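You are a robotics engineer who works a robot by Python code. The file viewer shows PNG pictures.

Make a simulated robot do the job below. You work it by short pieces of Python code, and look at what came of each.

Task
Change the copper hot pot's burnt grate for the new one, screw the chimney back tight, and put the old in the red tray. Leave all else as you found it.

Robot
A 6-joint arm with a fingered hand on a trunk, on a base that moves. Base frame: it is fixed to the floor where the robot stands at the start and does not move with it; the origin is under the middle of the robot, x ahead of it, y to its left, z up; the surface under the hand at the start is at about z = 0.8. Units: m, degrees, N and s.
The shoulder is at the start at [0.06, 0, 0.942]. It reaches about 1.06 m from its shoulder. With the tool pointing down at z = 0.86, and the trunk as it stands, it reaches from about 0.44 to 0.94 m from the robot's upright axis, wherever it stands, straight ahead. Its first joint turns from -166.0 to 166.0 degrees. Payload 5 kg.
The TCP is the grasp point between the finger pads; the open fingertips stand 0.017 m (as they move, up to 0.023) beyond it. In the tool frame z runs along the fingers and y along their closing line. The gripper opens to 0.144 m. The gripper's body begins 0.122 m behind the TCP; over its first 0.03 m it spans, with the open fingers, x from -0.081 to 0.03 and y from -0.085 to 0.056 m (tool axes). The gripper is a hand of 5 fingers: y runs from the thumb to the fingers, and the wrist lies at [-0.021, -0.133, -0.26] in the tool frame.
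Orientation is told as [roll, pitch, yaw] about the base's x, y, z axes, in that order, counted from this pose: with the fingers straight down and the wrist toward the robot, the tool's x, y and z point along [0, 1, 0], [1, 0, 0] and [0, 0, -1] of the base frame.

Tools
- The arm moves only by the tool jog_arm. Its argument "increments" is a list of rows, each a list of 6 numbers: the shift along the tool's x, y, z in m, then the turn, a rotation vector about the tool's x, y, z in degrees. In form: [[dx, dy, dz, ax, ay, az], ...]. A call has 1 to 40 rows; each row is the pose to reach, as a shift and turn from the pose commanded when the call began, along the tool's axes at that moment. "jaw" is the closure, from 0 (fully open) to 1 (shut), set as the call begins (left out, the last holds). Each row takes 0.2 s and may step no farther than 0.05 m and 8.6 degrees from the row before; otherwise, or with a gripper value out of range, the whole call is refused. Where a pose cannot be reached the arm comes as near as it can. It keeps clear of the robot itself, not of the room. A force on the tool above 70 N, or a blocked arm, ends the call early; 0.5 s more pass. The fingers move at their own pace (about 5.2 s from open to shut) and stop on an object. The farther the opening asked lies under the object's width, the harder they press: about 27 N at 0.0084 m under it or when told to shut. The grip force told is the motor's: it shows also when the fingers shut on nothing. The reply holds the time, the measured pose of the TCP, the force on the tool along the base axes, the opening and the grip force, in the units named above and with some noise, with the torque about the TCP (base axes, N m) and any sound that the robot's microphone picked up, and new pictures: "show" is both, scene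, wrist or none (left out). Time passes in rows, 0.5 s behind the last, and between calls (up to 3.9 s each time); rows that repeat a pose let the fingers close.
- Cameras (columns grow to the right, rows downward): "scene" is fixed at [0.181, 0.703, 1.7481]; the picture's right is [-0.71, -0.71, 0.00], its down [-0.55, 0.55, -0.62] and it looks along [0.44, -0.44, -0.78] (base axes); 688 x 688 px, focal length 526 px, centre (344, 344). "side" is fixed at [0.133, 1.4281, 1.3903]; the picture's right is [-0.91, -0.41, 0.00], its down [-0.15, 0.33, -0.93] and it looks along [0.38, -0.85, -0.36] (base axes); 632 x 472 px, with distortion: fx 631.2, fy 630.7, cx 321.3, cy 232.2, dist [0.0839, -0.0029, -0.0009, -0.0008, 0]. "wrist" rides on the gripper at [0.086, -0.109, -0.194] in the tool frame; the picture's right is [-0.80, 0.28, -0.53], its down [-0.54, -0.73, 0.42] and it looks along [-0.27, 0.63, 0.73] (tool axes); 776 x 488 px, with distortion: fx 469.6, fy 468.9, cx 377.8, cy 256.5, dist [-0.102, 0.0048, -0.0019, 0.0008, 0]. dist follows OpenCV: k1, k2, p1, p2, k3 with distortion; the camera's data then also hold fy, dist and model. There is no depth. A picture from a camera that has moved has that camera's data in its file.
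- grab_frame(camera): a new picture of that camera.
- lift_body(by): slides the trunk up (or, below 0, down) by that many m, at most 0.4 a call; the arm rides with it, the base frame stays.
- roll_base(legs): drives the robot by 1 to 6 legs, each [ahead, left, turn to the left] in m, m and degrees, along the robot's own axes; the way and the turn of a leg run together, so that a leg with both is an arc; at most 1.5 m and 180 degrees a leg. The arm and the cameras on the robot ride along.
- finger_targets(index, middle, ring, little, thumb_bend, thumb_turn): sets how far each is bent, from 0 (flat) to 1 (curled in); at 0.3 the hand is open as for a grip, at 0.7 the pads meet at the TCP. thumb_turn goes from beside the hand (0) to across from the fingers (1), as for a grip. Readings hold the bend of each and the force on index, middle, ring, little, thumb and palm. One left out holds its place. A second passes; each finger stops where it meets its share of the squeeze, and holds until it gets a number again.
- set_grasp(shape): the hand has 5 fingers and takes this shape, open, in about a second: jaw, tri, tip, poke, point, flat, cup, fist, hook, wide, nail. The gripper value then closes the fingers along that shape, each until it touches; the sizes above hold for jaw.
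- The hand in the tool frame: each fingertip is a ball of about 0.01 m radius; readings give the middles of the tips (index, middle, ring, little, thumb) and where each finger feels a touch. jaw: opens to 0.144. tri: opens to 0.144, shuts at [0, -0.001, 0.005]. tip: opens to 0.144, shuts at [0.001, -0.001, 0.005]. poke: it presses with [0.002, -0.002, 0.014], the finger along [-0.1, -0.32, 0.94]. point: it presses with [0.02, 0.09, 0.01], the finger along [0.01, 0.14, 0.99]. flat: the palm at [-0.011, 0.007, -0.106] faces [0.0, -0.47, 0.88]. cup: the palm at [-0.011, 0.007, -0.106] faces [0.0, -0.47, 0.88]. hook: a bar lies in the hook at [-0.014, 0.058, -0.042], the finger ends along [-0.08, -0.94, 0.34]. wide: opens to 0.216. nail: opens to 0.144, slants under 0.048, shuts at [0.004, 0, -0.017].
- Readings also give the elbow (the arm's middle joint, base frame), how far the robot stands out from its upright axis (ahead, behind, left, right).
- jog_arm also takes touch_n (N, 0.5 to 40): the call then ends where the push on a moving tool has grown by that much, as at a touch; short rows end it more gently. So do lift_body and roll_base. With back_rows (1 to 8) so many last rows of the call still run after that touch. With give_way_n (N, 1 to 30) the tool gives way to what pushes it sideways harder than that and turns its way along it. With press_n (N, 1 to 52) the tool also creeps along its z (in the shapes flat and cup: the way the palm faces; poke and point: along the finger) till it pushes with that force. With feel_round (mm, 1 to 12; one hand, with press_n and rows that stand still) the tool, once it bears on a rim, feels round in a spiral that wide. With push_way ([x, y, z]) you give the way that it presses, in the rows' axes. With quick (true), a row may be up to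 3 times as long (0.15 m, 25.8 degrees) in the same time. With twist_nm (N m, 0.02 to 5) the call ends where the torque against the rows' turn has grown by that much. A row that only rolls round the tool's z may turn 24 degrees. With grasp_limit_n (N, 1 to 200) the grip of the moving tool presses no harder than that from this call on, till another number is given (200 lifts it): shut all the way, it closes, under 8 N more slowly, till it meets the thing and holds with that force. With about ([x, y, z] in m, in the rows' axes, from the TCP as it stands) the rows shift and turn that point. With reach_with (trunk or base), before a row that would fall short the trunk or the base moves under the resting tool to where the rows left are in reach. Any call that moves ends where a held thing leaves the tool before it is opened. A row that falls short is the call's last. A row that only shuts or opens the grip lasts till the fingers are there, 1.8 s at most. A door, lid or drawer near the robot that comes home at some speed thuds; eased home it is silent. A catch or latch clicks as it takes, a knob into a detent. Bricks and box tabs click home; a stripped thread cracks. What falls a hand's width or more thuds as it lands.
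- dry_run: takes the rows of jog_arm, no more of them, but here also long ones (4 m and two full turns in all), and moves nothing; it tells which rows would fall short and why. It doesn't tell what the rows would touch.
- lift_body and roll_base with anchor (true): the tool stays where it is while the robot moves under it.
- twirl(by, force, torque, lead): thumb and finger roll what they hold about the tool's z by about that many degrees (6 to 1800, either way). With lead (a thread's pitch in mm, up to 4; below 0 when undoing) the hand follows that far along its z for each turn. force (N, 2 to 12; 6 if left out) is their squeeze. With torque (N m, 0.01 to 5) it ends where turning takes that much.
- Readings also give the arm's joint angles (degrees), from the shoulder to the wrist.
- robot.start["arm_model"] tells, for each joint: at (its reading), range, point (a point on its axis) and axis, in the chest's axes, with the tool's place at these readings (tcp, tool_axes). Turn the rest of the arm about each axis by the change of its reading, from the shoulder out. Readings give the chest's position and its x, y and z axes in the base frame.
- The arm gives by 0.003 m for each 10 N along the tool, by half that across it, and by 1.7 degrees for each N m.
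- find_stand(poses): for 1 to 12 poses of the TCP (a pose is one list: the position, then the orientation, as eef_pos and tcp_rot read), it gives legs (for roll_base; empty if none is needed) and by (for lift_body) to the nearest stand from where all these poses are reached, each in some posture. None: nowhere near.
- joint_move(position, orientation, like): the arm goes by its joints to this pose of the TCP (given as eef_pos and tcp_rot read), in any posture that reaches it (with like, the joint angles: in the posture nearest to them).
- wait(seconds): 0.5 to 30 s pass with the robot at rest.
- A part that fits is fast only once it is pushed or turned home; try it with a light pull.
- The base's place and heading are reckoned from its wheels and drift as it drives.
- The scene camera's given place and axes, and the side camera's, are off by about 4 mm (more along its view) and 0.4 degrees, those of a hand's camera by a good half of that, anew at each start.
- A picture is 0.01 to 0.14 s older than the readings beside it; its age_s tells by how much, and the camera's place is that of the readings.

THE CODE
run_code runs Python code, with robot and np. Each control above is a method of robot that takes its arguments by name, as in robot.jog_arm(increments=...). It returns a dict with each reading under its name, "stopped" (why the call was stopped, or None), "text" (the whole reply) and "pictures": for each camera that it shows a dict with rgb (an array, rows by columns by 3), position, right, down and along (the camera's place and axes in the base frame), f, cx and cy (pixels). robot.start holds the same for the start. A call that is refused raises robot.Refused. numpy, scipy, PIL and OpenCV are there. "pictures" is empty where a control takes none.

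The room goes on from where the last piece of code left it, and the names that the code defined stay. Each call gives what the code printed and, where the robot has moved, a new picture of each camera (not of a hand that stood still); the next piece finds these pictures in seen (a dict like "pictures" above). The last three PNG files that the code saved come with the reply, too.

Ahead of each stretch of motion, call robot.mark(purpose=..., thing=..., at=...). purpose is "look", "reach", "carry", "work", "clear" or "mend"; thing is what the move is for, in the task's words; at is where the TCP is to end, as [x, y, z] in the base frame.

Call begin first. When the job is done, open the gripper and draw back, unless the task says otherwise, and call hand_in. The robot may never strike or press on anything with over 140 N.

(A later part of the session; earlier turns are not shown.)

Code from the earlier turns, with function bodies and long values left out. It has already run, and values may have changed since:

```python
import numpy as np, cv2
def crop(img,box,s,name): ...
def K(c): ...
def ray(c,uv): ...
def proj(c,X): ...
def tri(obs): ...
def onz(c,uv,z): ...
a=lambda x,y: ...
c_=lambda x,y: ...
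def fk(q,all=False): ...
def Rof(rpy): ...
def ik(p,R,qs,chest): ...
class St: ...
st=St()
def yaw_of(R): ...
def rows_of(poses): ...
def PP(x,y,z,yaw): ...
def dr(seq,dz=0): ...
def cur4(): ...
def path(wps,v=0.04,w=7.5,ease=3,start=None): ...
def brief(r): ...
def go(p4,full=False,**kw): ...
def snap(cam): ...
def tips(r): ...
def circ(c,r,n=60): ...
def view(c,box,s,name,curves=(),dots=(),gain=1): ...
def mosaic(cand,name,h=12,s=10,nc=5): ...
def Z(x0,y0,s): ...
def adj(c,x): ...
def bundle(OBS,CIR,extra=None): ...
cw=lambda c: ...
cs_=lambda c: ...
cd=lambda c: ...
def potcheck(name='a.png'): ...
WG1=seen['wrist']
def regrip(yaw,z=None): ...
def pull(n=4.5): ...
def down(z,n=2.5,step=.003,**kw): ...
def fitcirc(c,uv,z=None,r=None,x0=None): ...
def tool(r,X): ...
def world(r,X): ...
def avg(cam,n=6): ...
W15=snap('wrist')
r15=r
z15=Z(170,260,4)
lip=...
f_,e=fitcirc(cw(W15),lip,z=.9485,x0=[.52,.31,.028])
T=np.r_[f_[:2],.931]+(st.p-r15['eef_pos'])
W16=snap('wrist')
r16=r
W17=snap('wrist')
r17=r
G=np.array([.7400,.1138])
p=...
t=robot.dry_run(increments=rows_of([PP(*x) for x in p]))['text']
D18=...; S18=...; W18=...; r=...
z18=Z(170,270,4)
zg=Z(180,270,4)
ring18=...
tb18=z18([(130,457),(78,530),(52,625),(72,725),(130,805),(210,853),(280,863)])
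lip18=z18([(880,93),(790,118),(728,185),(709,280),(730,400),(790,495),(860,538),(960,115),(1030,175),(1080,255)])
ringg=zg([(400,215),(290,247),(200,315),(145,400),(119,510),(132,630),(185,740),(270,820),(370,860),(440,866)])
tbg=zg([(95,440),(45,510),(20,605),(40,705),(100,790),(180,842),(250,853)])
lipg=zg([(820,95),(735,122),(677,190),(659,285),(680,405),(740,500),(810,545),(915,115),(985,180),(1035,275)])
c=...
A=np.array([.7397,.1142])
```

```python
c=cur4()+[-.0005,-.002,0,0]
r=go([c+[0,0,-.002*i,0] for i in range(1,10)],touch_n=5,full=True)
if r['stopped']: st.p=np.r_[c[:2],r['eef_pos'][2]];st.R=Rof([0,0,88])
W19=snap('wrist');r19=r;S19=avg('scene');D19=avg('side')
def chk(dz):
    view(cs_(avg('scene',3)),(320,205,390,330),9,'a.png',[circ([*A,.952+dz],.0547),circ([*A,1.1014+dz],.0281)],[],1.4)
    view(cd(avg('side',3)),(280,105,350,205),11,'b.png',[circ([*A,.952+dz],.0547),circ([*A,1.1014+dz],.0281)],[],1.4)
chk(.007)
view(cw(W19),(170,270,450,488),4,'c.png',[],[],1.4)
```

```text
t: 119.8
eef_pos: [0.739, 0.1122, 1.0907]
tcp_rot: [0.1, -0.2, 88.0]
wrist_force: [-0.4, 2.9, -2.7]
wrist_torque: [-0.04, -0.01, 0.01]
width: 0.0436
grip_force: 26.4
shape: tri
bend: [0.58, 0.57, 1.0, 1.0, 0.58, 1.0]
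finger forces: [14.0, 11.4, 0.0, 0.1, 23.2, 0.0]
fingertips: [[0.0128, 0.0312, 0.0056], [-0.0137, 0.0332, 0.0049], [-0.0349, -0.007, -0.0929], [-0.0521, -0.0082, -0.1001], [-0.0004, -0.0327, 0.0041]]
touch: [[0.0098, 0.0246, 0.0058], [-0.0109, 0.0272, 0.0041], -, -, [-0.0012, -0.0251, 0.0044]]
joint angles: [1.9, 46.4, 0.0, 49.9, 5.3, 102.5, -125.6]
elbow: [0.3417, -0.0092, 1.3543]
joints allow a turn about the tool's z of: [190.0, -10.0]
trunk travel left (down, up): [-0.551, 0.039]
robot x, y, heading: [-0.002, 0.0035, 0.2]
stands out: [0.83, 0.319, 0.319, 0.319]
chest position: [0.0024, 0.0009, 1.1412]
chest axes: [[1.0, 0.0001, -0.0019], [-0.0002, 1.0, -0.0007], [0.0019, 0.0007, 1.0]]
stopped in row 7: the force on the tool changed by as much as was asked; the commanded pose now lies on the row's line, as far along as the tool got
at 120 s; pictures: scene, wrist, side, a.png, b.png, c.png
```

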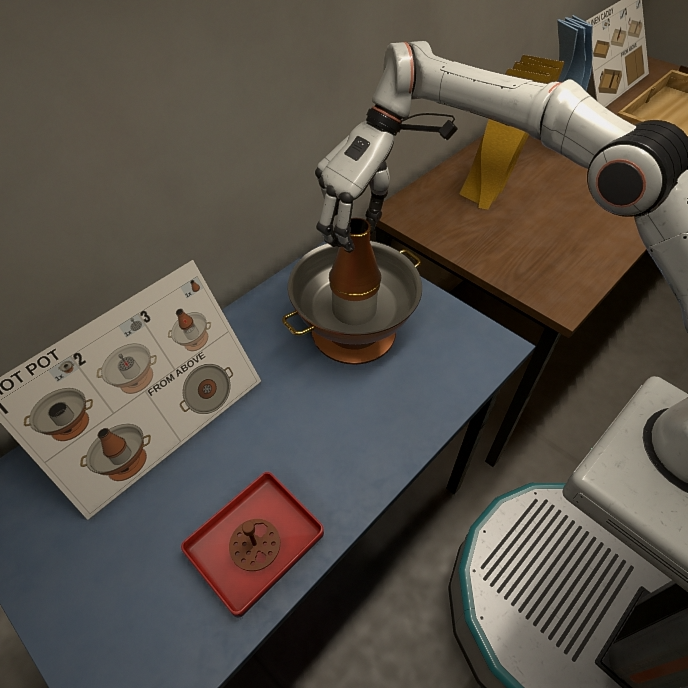

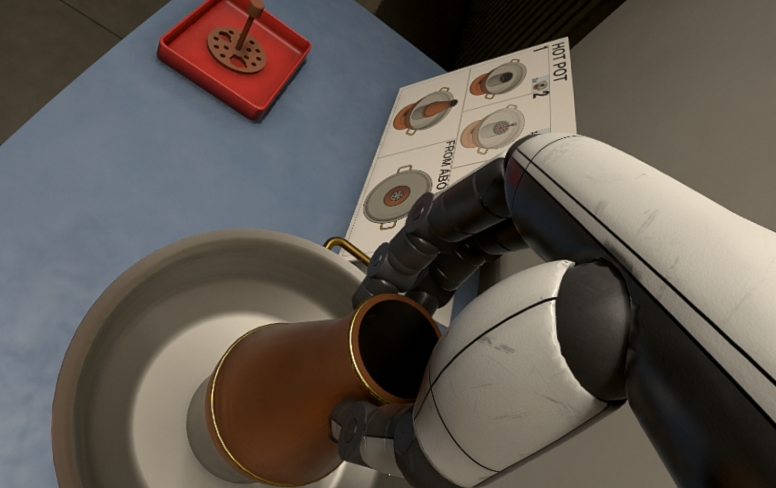

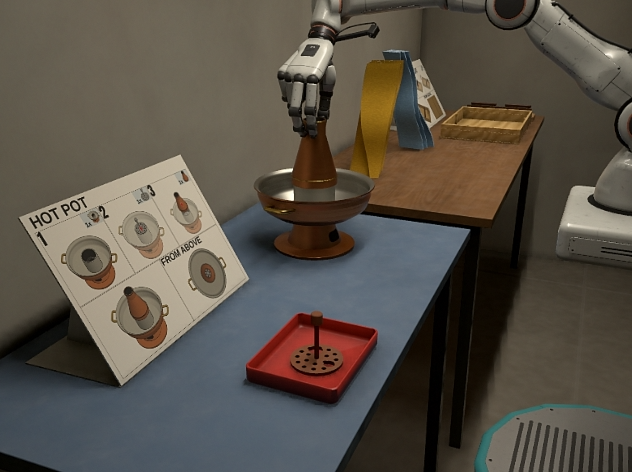

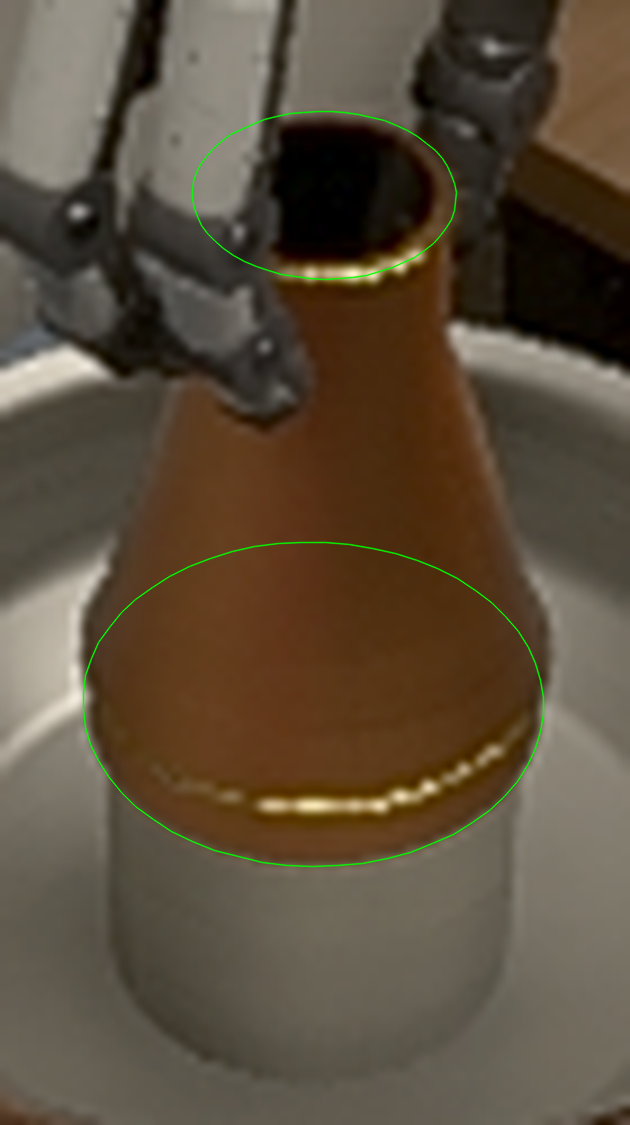

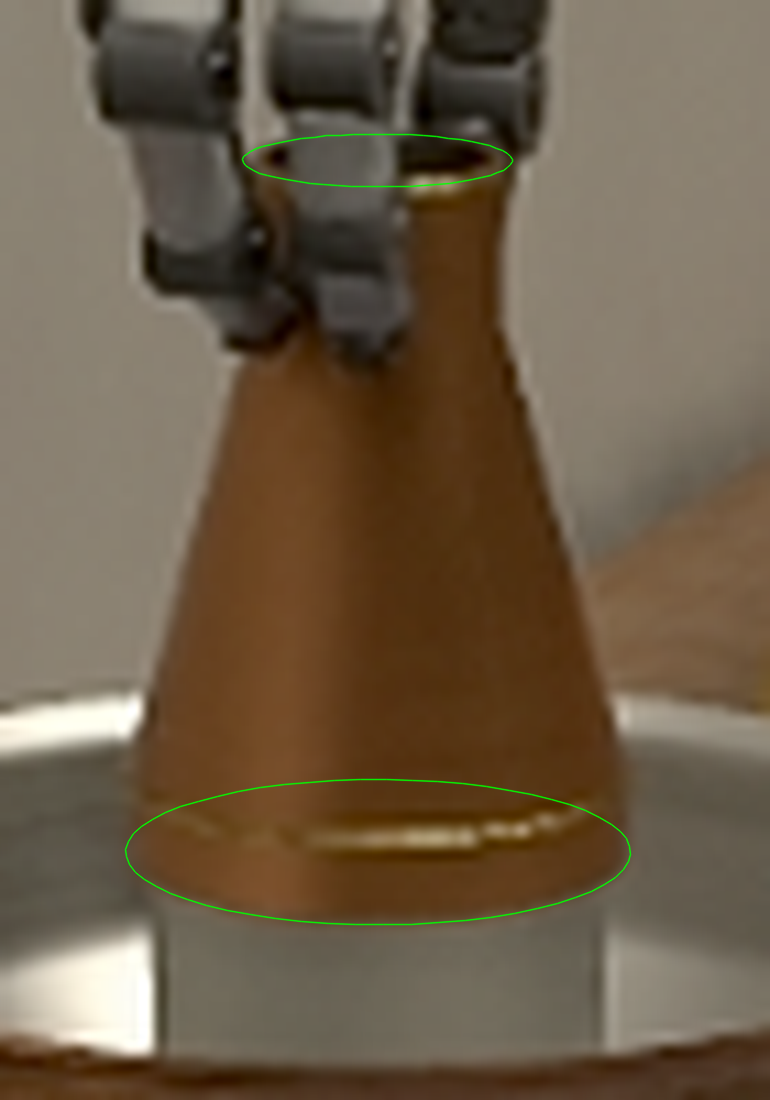

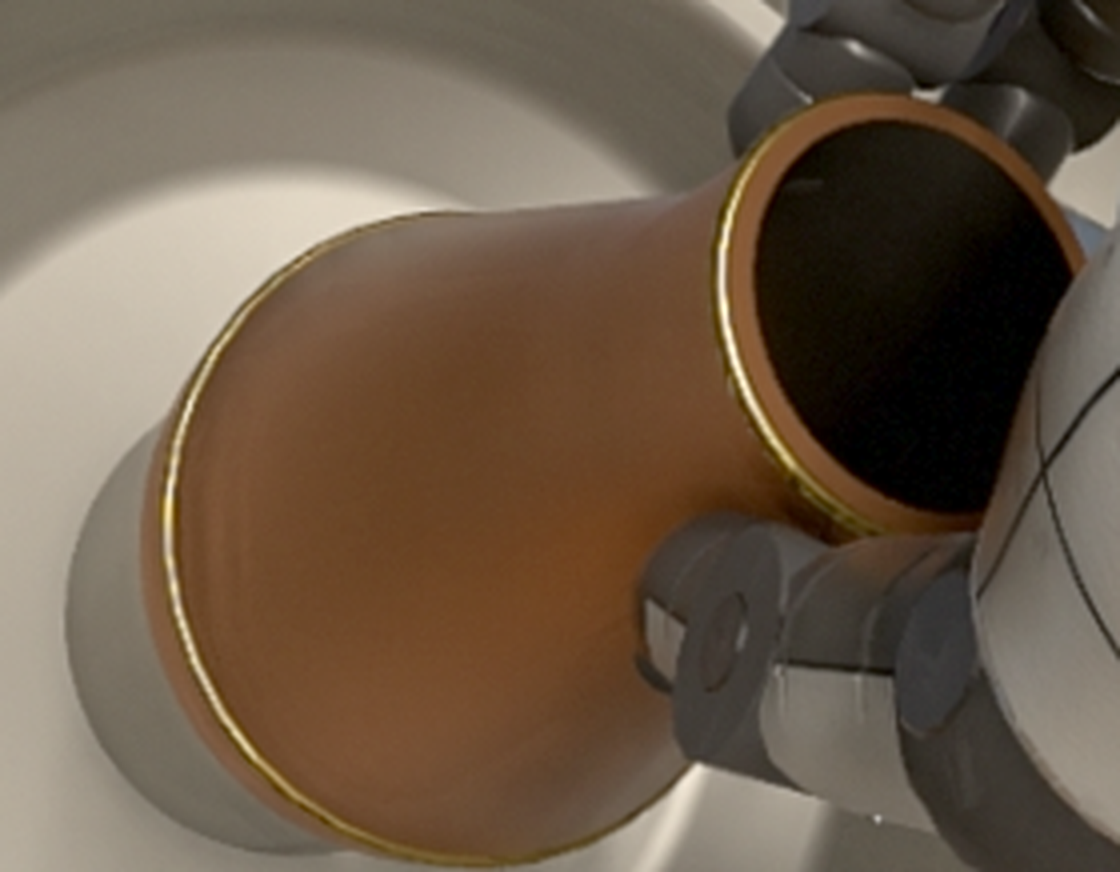

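```python
robot.mark(purpose='work',thing='chimney',at=[0.741,0.114,1.089])
def screw(yaw,axis,o=(0,0),w=8.0,twist=0.4,press=3):
    c=cur4();p=path([(c[0],c[1],c[2],yaw)],w=w,ease=3)
    e0=c[:2]-(axis-(Rof([0,0,c[3]])@[*o,0])[:2])
    for i,x in enumerate(p): x[:2]=axis-(Rof([0,0,x[3]])@[*o,0])[:2]+e0*max(0,1-(i+1)/4)
    r=go(p,press_n=press,twist_nm=twist,full=True)
    if r['stopped']:
        y=r['tcp_rot'][2];st.R=Rof([0,0,y]);st.p=np.r_[axis-(st.R@[*o,0])[:2],r['eef_pos'][2]]
    else: st.p[2]=r['eef_pos'][2]
    return r
AXS=np.array([.7408,.1135])
r=screw(-88,AXS,o=(-.0013,.0007))
chk(.005);potcheck('c.png')
```

```text
t: 125.2
eef_pos: [0.7426, 0.1139, 1.0881]
tcp_rot: [0.6, -0.2, -87.9]
wrist_force: [-5.0, 0.2, 1.1]
wrist_torque: [0.03, 0.04, -0.01]
width: 0.0429
grip_force: 26.8
shape: tri
bend: [0.59, 0.57, 1.0, 1.0, 0.59, 1.0]
finger forces: [14.5, 12.2, 0.0, 0.0, 25.6, 0.0]
fingertips: [[0.0116, 0.0298, 0.006], [-0.0119, 0.033, 0.005], [-0.0355, -0.0057, -0.0925], [-0.0521, -0.0082, -0.1001], [-0.0008, -0.0329, 0.0042]]
touch: [[0.0099, 0.024, 0.0054], [-0.0105, 0.0263, 0.0046], -, -, [-0.0024, -0.0261, 0.0041]]
joint angles: [-20.7, 47.2, 0.0, 49.0, -74.9, 117.8, 69.3]
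elbow: [0.3277, 0.0998, 1.3539]
joints allow a turn about the tool's z of: [10.0, -190.0]
trunk travel left (down, up): [-0.551, 0.039]
robot x, y, heading: [-0.002, 0.0035, 0.2]
stands out: [0.842, 0.319, 0.319, 0.319]
chest position: [0.0001, 0.0018, 1.1413]
chest axes: [[1.0, 0.0, -0.0013], [0.0, 1.0, -0.0011], [0.0013, 0.0011, 1.0]]
at 125 s; pictures: scene, wrist, side, a.png, b.png, c.png
```

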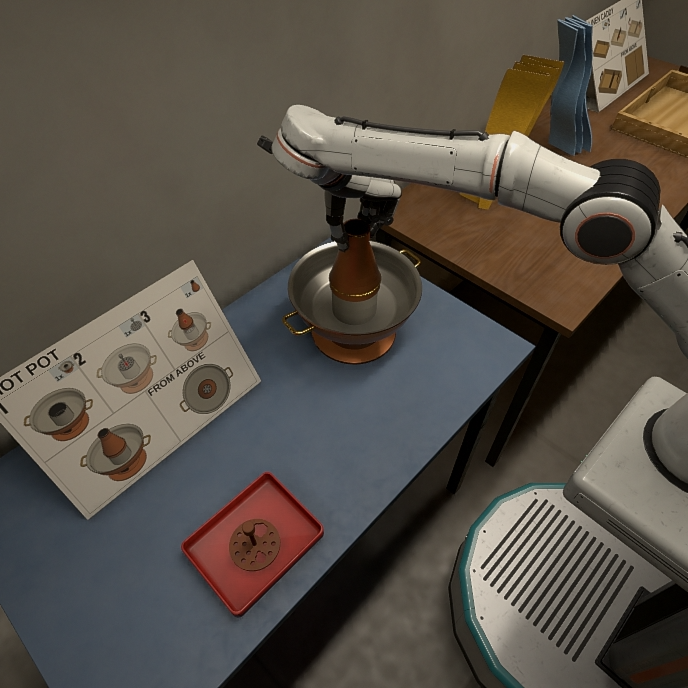

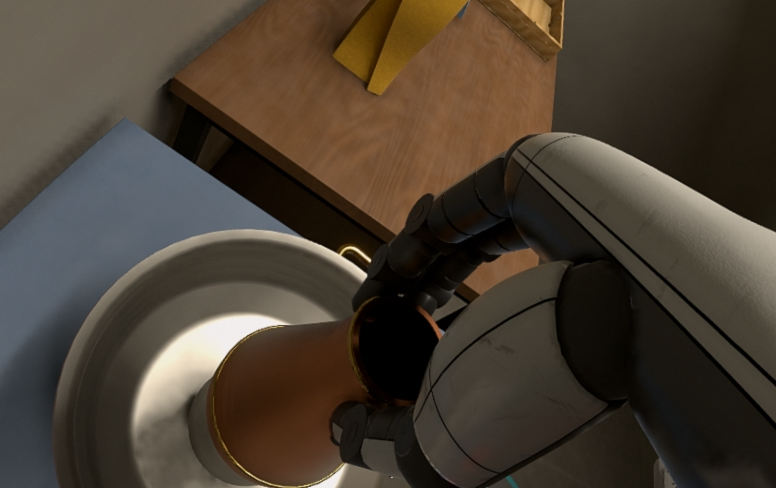

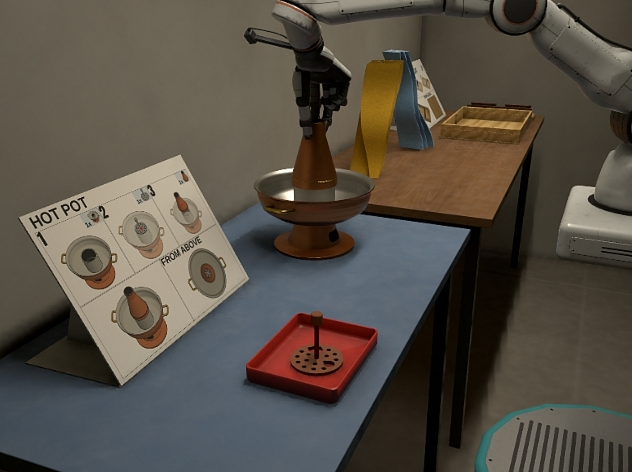

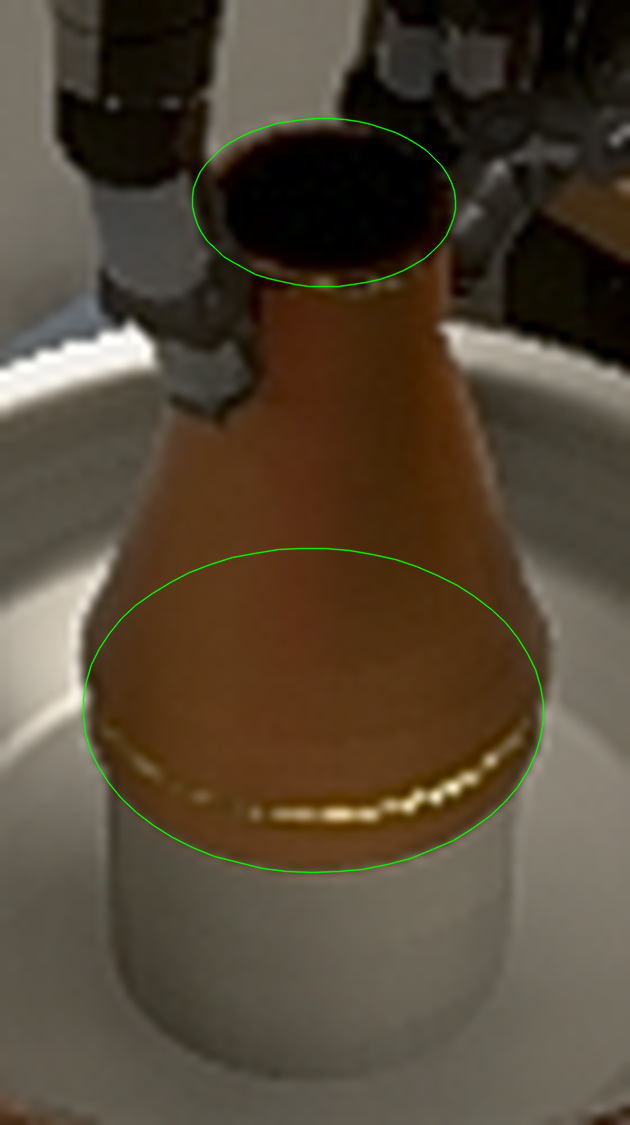

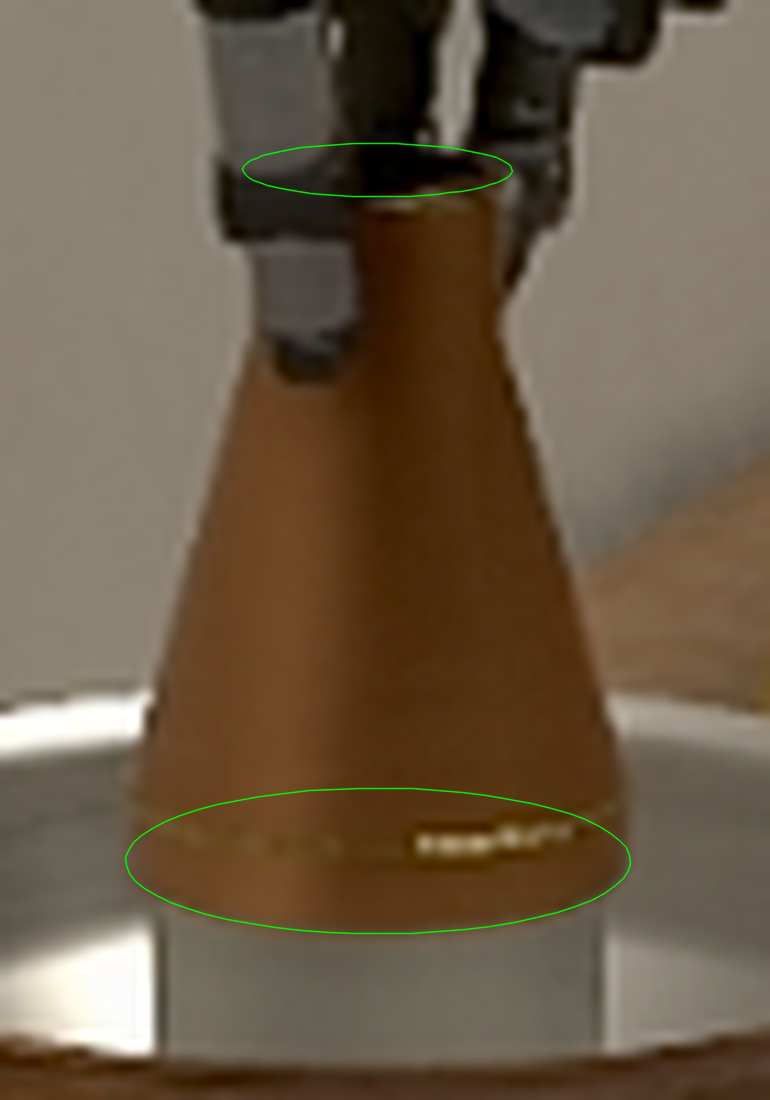

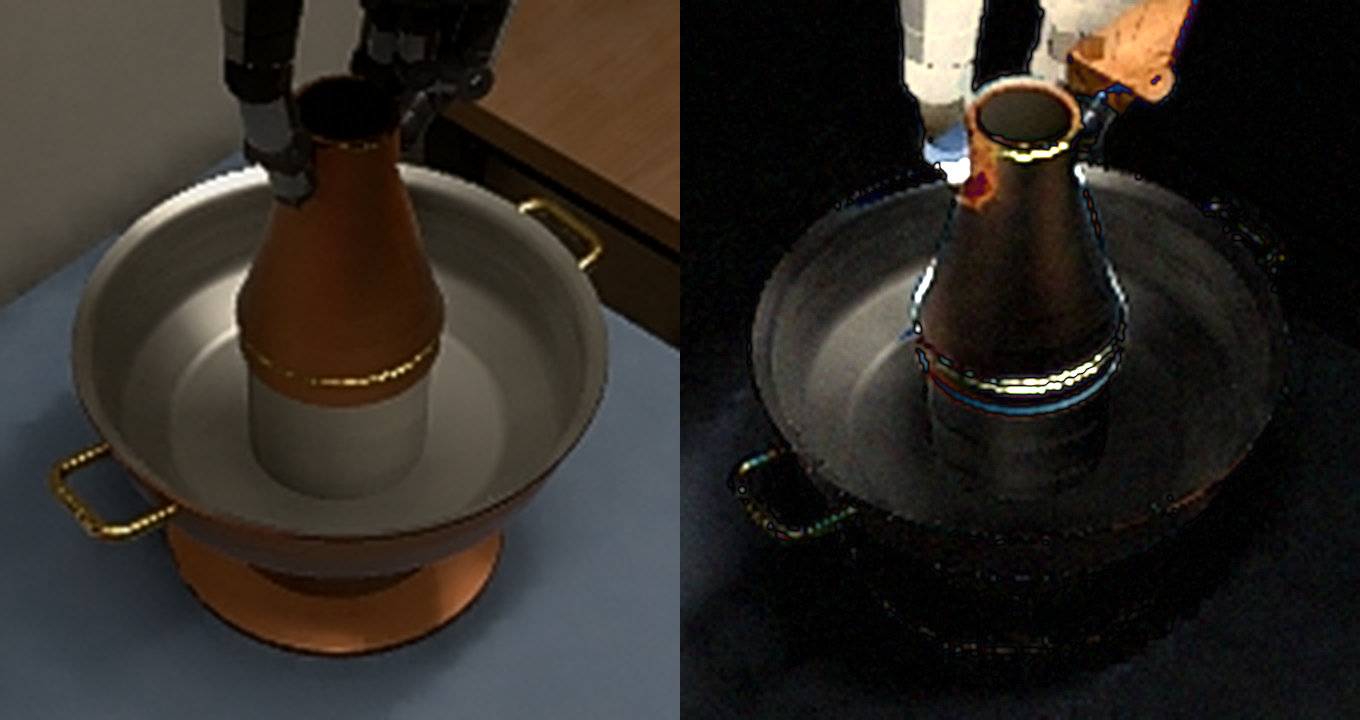

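```python
AXS=np.array([.7403,.1135])
def rewind(yaw=88):
    c=cur4();s=np.r_[AXS,c[2],c[3]+5]
    n=int(np.ceil((yaw-s[3]-6)/13));ys=list(np.linspace(s[3],yaw-6,n+1)[1:])+[yaw]
    go([c,s]+[np.r_[s[:3],y] for y in ys],jaw=0.56)
    return go([cur4()],jaw=1.0)
robot.mark(purpose='work',thing='chimney',at=[0.741,0.114,1.084])
rewind();r=screw(-88,AXS,twist=0.4,press=2)
if not r['stopped'] and abs(r['wrist_torque'][2])<.15 and np.hypot(*r['wrist_force'][:2])<8:
    rewind();r=screw(-88,AXS,twist=0.4,press=2,w=7)
chk(.001);potcheck('c.png')
```

```text
t 131.4 | stopped None | eef_pos [0.7414, 0.1143, 1.0859] | tcp_rot [0.1, 0.2, 87.6] | wrist_force [0.2, -0.3, 0.3] | wrist_torque [-0.03, 0.02, 0.01] | width 0.063 | grip_force 0.0 | finger forces [0.0, 0.1, 0.0, 0.0, 0.0, 0.0] | 
t 132.9 | stopped None | eef_pos [0.741, 0.1146, 1.0856] | tcp_rot [0.2, 0.0, 88.1] | wrist_force [-0.5, 0.3, -0.6] | wrist_torque [-0.02, 0.0, 0.03] | width 0.043 | grip_force 27.0 | finger forces [14.1, 11.2, 0.0, 0.0, 25.9, 0.1] | 
t: 138.4
eef_pos: [0.7411, 0.1131, 1.0831]
tcp_rot: [-0.1, -0.2, -87.9]
wrist_force: [-4.3, -2.9, 1.7]
wrist_torque: [0.0, 0.0, 0.04]
width: 0.0418
grip_force: 27.1
shape: tri
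bend: [0.58, 0.59, 1.0, 1.0, 0.6, 1.0]
finger forces: [15.6, 13.8, 0.0, 0.0, 26.2, 0.0]
fingertips: [[0.0127, 0.031, 0.006], [-0.013, 0.0319, 0.005], [-0.0366, -0.0059, -0.0926], [-0.0517, -0.0077, -0.1001], [-0.0009, -0.0341, 0.0045]]
touch: [[0.0091, 0.0249, 0.0061], [-0.0089, 0.0256, 0.0056], -, -, [-0.0014, -0.0264, 0.0045]]
joint angles: [-20.6, 47.4, 0.0, 49.2, -74.7, 117.7, 69.2]
elbow: [0.3288, 0.1006, 1.3518]
joints allow a turn about the tool's z of: [10.0, -190.0]
trunk travel left (down, up): [-0.551, 0.039]
robot x, y, heading: [-0.002, 0.0035, 0.2]
stands out: [0.842, 0.319, 0.319, 0.319]
chest position: [0.0013, 0.001, 1.1423]
chest axes: [[1.0, 0.0, -0.0011], [0.0, 1.0, -0.0008], [0.0011, 0.0008, 1.0]]
t 143.5 | stopped None | eef_pos [0.7417, 0.1136, 1.0828] | tcp_rot [0.0, 0.1, 88.1] | wrist_force [-0.1, 0.0, 0.1] | wrist_torque [0.0, 0.02, 0.01] | width 0.0639 | grip_force 0.1 | finger forces [0.0, 0.1, 0.1, 0.0, 0.1, 0.0] | 
t 145.2 | stopped None | eef_pos [0.7417, 0.1141, 1.0828] | tcp_rot [0.2, 0.1, 87.9] | wrist_force [0.9, 2.3, -0.1] | wrist_torque [0.06, 0.0, -0.06] | width 0.0432 | grip_force 27.3 | finger forces [13.7, 12.9, 0.1, 0.0, 23.8, 0.1] | 
t: 151.2
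eef_pos: [0.7415, 0.1136, 1.0796]
tcp_rot: [0.2, -0.2, -87.8]
wrist_force: [-6.1, -0.3, 2.5]
wrist_torque: [-0.05, 0.06, 0.23]
width: 0.0409
grip_force: 27.0
shape: tri
bend: [0.59, 0.59, 1.0, 1.0, 0.6, 1.0]
finger forces: [14.1, 14.4, 0.1, 0.0, 26.8, 0.0]
fingertips: [[0.0134, 0.0301, 0.0056], [-0.0121, 0.0296, 0.0059], [-0.036, -0.0062, -0.0925], [-0.0533, -0.008, -0.0991], [-0.0027, -0.035, 0.0046]]
touch: [[0.0094, 0.0248, 0.0071], [-0.0095, 0.0237, 0.0066], -, -, [-0.0017, -0.0271, 0.0041]]
joint angles: [-20.6, 47.1, 0.0, 50.2, -74.0, 116.4, 70.4]
elbow: [0.3262, 0.0975, 1.3528]
joints allow a turn about the tool's z of: [10.0, -190.0]
trunk travel left (down, up): [-0.551, 0.039]
robot x, y, heading: [-0.002, 0.0035, 0.2]
stands out: [0.841, 0.319, 0.319, 0.319]
chest position: [0.0011, 0.0004, 1.1423]
chest axes: [[1.0, 0.0001, -0.0011], [-0.0001, 1.0, -0.0009], [0.0011, 0.0009, 1.0]]
at 151 s; pictures: scene, wrist, side, a.png, b.png, c.png
```

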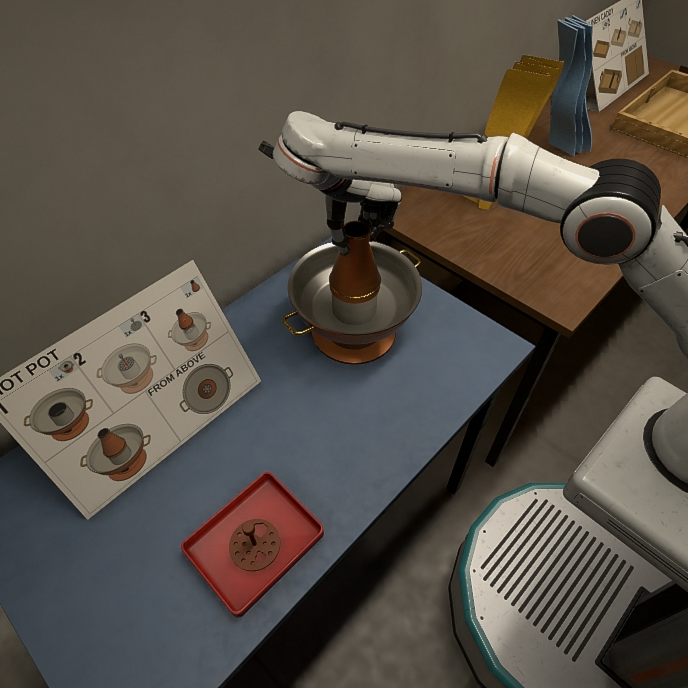

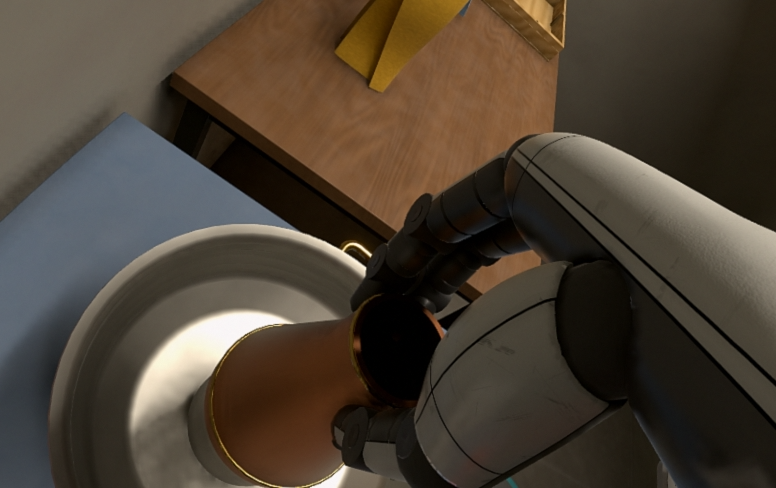

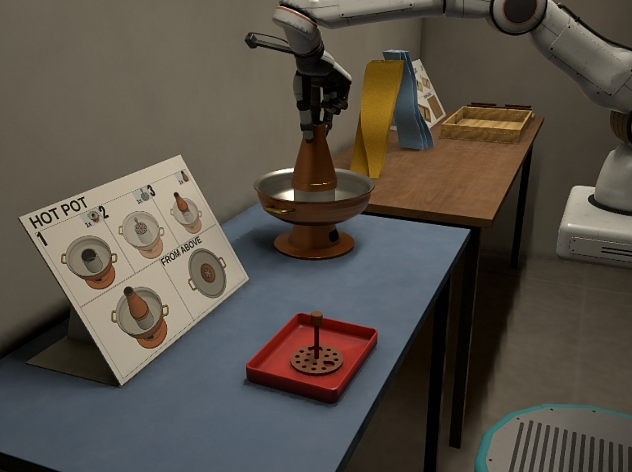

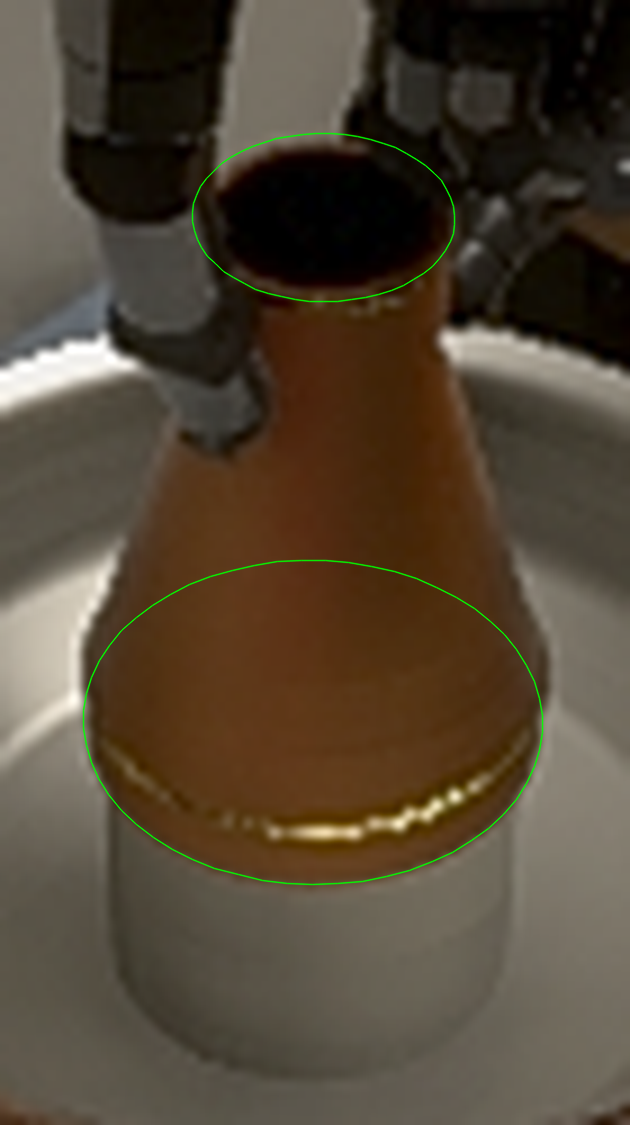

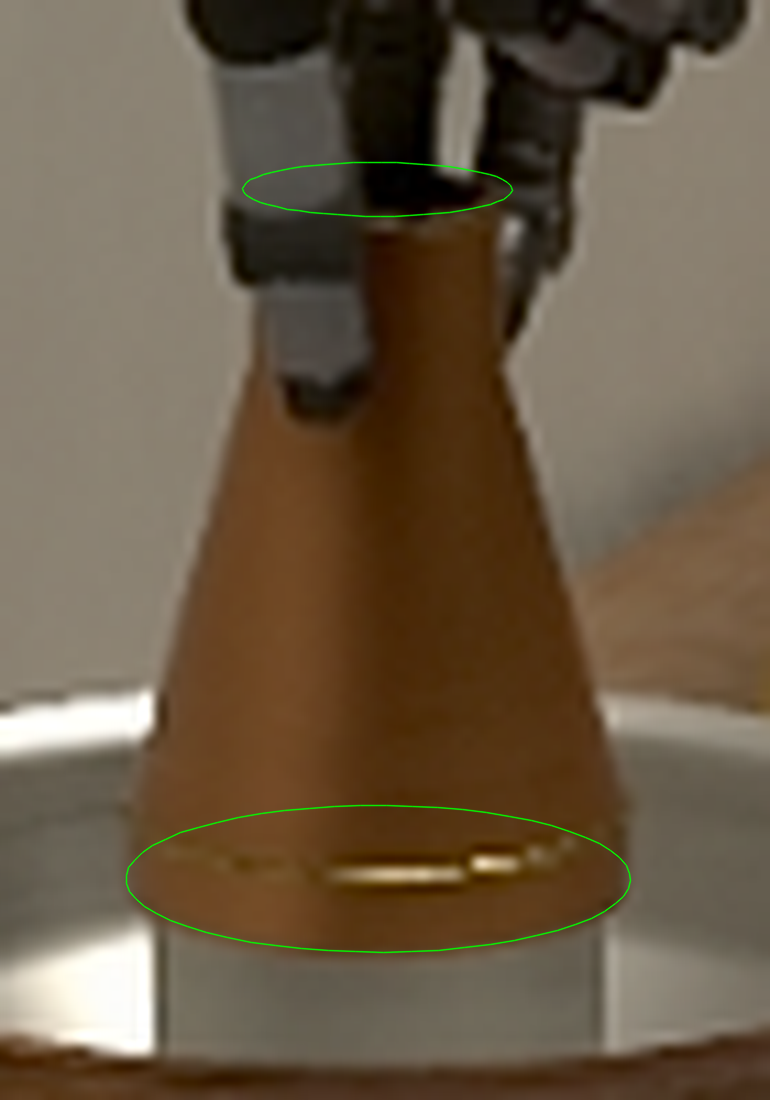

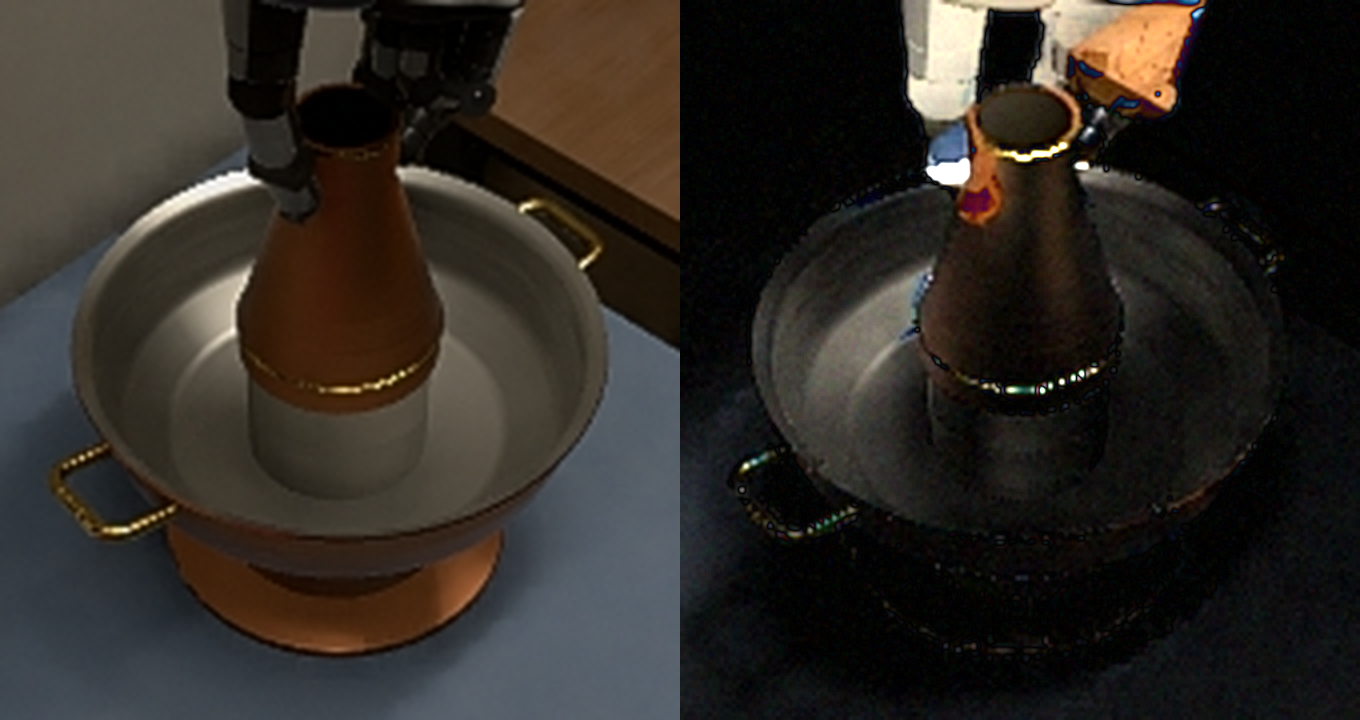

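```python
AXS=np.array([.7392,.1135])
robot.mark(purpose='work',thing='chimney',at=[0.740,0.114,1.081])
st.p[2]=1.080
c=cur4()
go([c]+path([(*AXS,1.083,-35)],w=8.3,ease=2),jaw=0.56)
go([cur4()],jaw=1.0)
r=screw(-63,AXS,twist=0.5,press=2,w=2)
potcheck('c.png')
```

```text
t 155.1 | stopped None | eef_pos [0.7414, 0.1142, 1.0813] | tcp_rot [-0.3, 0.0, -34.9] | wrist_force [-0.1, 0.0, -0.3] | wrist_torque [0.01, 0.01, 0.01] | width 0.0638 | grip_force 0.1 | finger forces [0.1, 0.1, 0.1, 0.0, 0.1, 0.0] | 
t 156.8 | stopped None | eef_pos [0.741, 0.1135, 1.0801] | tcp_rot [-0.2, -0.1, -35.1] | wrist_force [0.0, -1.9, -0.3] | wrist_torque [0.05, -0.01, -0.04] | width 0.0428 | grip_force 27.2 | finger forces [13.9, 12.8, 0.0, 0.0, 25.3, 0.0] | 
t: 161.6
eef_pos: [0.7408, 0.1133, 1.0803]
tcp_rot: [-0.1, 0.0, -54.0]
wrist_force: [-2.5, -1.0, 1.7]
wrist_torque: [0.03, 0.02, 0.41]
width: 0.0419
grip_force: 26.5
shape: tri
bend: [0.58, 0.58, 1.0, 1.0, 0.6, 1.0]
finger forces: [14.8, 12.2, 0.0, 0.0, 27.0, 0.0]
fingertips: [[0.0135, 0.0306, 0.0058], [-0.013, 0.0311, 0.0064], [-0.0345, -0.0059, -0.0924], [-0.0522, -0.0084, -0.1004], [-0.0016, -0.0347, 0.0042]]
touch: [[0.0107, 0.024, 0.0057], [-0.0115, 0.0242, 0.0056], -, -, [-0.0002, -0.0267, 0.0044]]
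joint angles: [-19.6, 31.2, 0.0, 75.8, -61.3, 78.8, 65.3]
elbow: [0.2629, 0.071, 1.4244]
joints allow a turn about the tool's z of: [50.0, -160.0]
trunk travel left (down, up): [-0.551, 0.039]
robot x, y, heading: [-0.0021, 0.0035, 0.2]
stands out: [0.804, 0.319, 0.319, 0.319]
chest position: [0.0013, 0.0002, 1.1422]
chest axes: [[1.0, 0.0, -0.0012], [0.0, 1.0, -0.0008], [0.0012, 0.0008, 1.0]]
stopped in row 14: the torque grew by the amount asked; the commanded pose is now the measured one
at 162 s; pictures: scene, wrist, side, c.png
```

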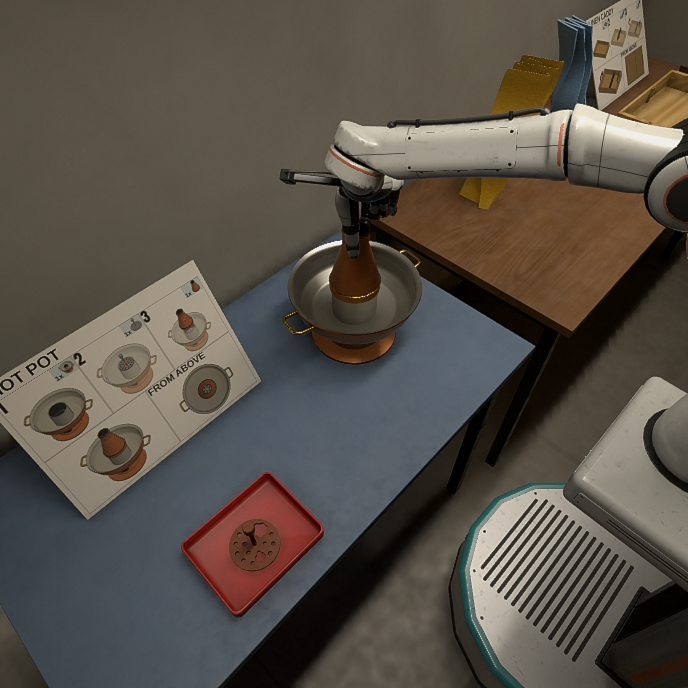

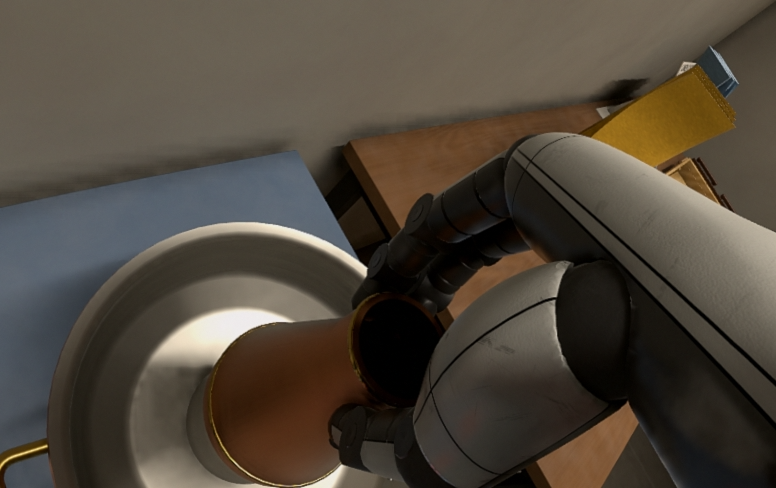

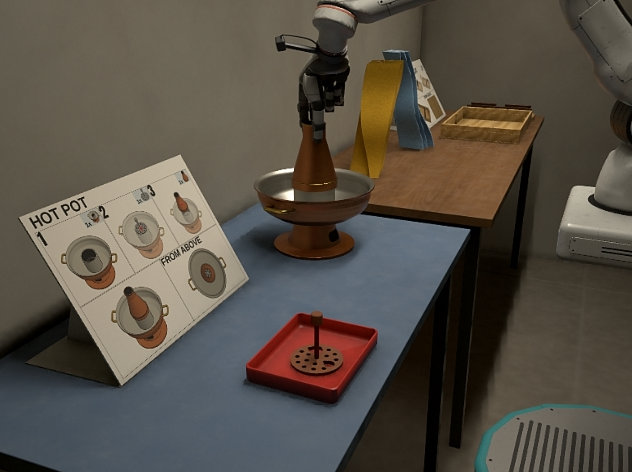

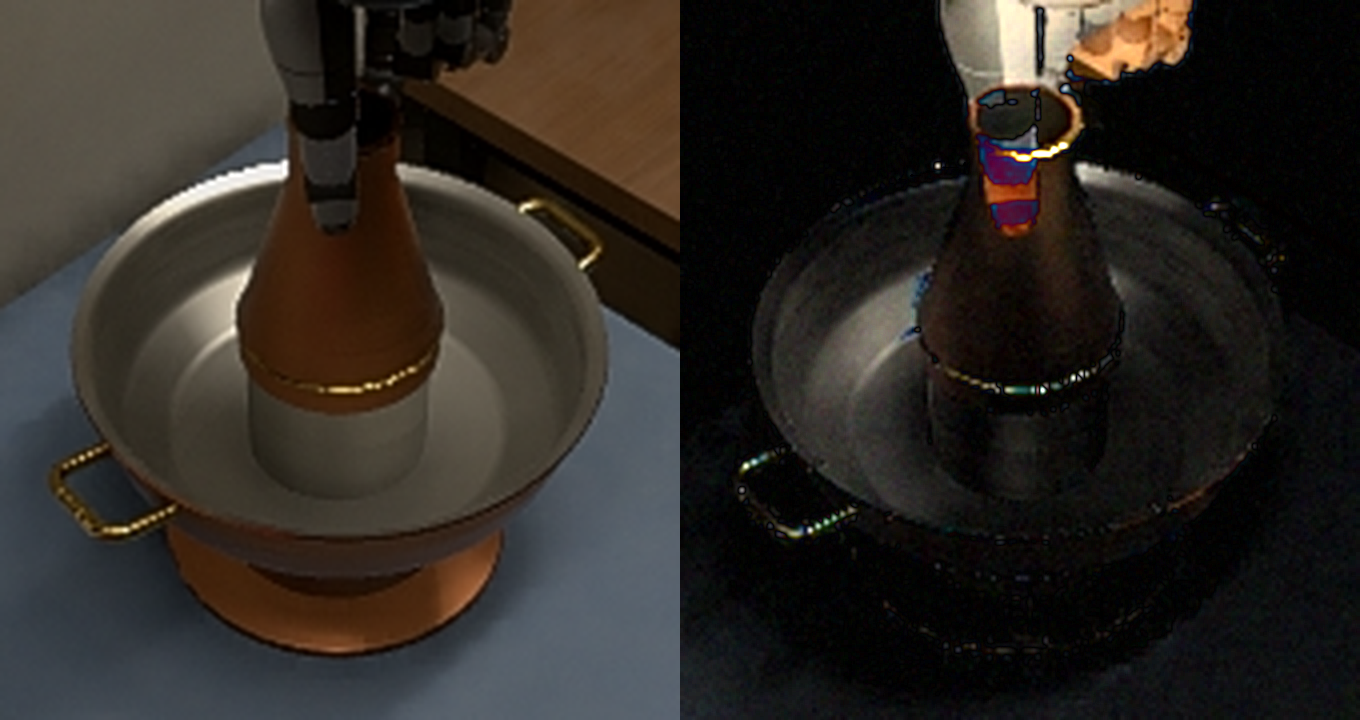

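```python
c=cur4()
r=go([c+[0,0,0,-1.0*i] for i in range(1,11)],twist_nm=0.25,full=True)
potcheck('c.png')
```

```text
t: 162.9
eef_pos: [0.7407, 0.1132, 1.0804]
tcp_rot: [-0.1, 0.0, -55.0]
wrist_force: [0.6, 0.9, 1.2]
wrist_torque: [0.02, 0.01, 0.59]
width: 0.0416
grip_force: 26.7
shape: tri
bend: [0.58, 0.58, 1.0, 1.0, 0.6, 1.0]
finger forces: [15.4, 12.1, 0.1, 0.1, 27.0, 0.1]
fingertips: [[0.0132, 0.0301, 0.0054], [-0.013, 0.0311, 0.0064], [-0.0345, -0.0059, -0.0924], [-0.0522, -0.0084, -0.1004], [-0.0016, -0.0347, 0.0042]]
touch: [[0.0109, 0.0236, 0.0054], [-0.0103, 0.0238, 0.006], -, -, [-0.001, -0.0275, 0.0042]]
joint angles: [-19.7, 31.6, 0.0, 75.2, -61.7, 79.9, 65.5]
elbow: [0.2664, 0.0757, 1.4216]
joints allow a turn about the tool's z of: [40.0, -160.0]
trunk travel left (down, up): [-0.551, 0.039]
robot x, y, heading: [-0.002, 0.0035, 0.2]
stands out: [0.803, 0.319, 0.319, 0.319]
chest position: [0.0016, 0.0004, 1.1422]
chest axes: [[1.0, 0.0, -0.0015], [0.0, 1.0, -0.001], [0.0015, 0.001, 1.0]]
stopped in row 3: the torque grew by the amount asked; the commanded pose is now the measured one
at 163 s; pictures: scene, wrist, side, c.png
```

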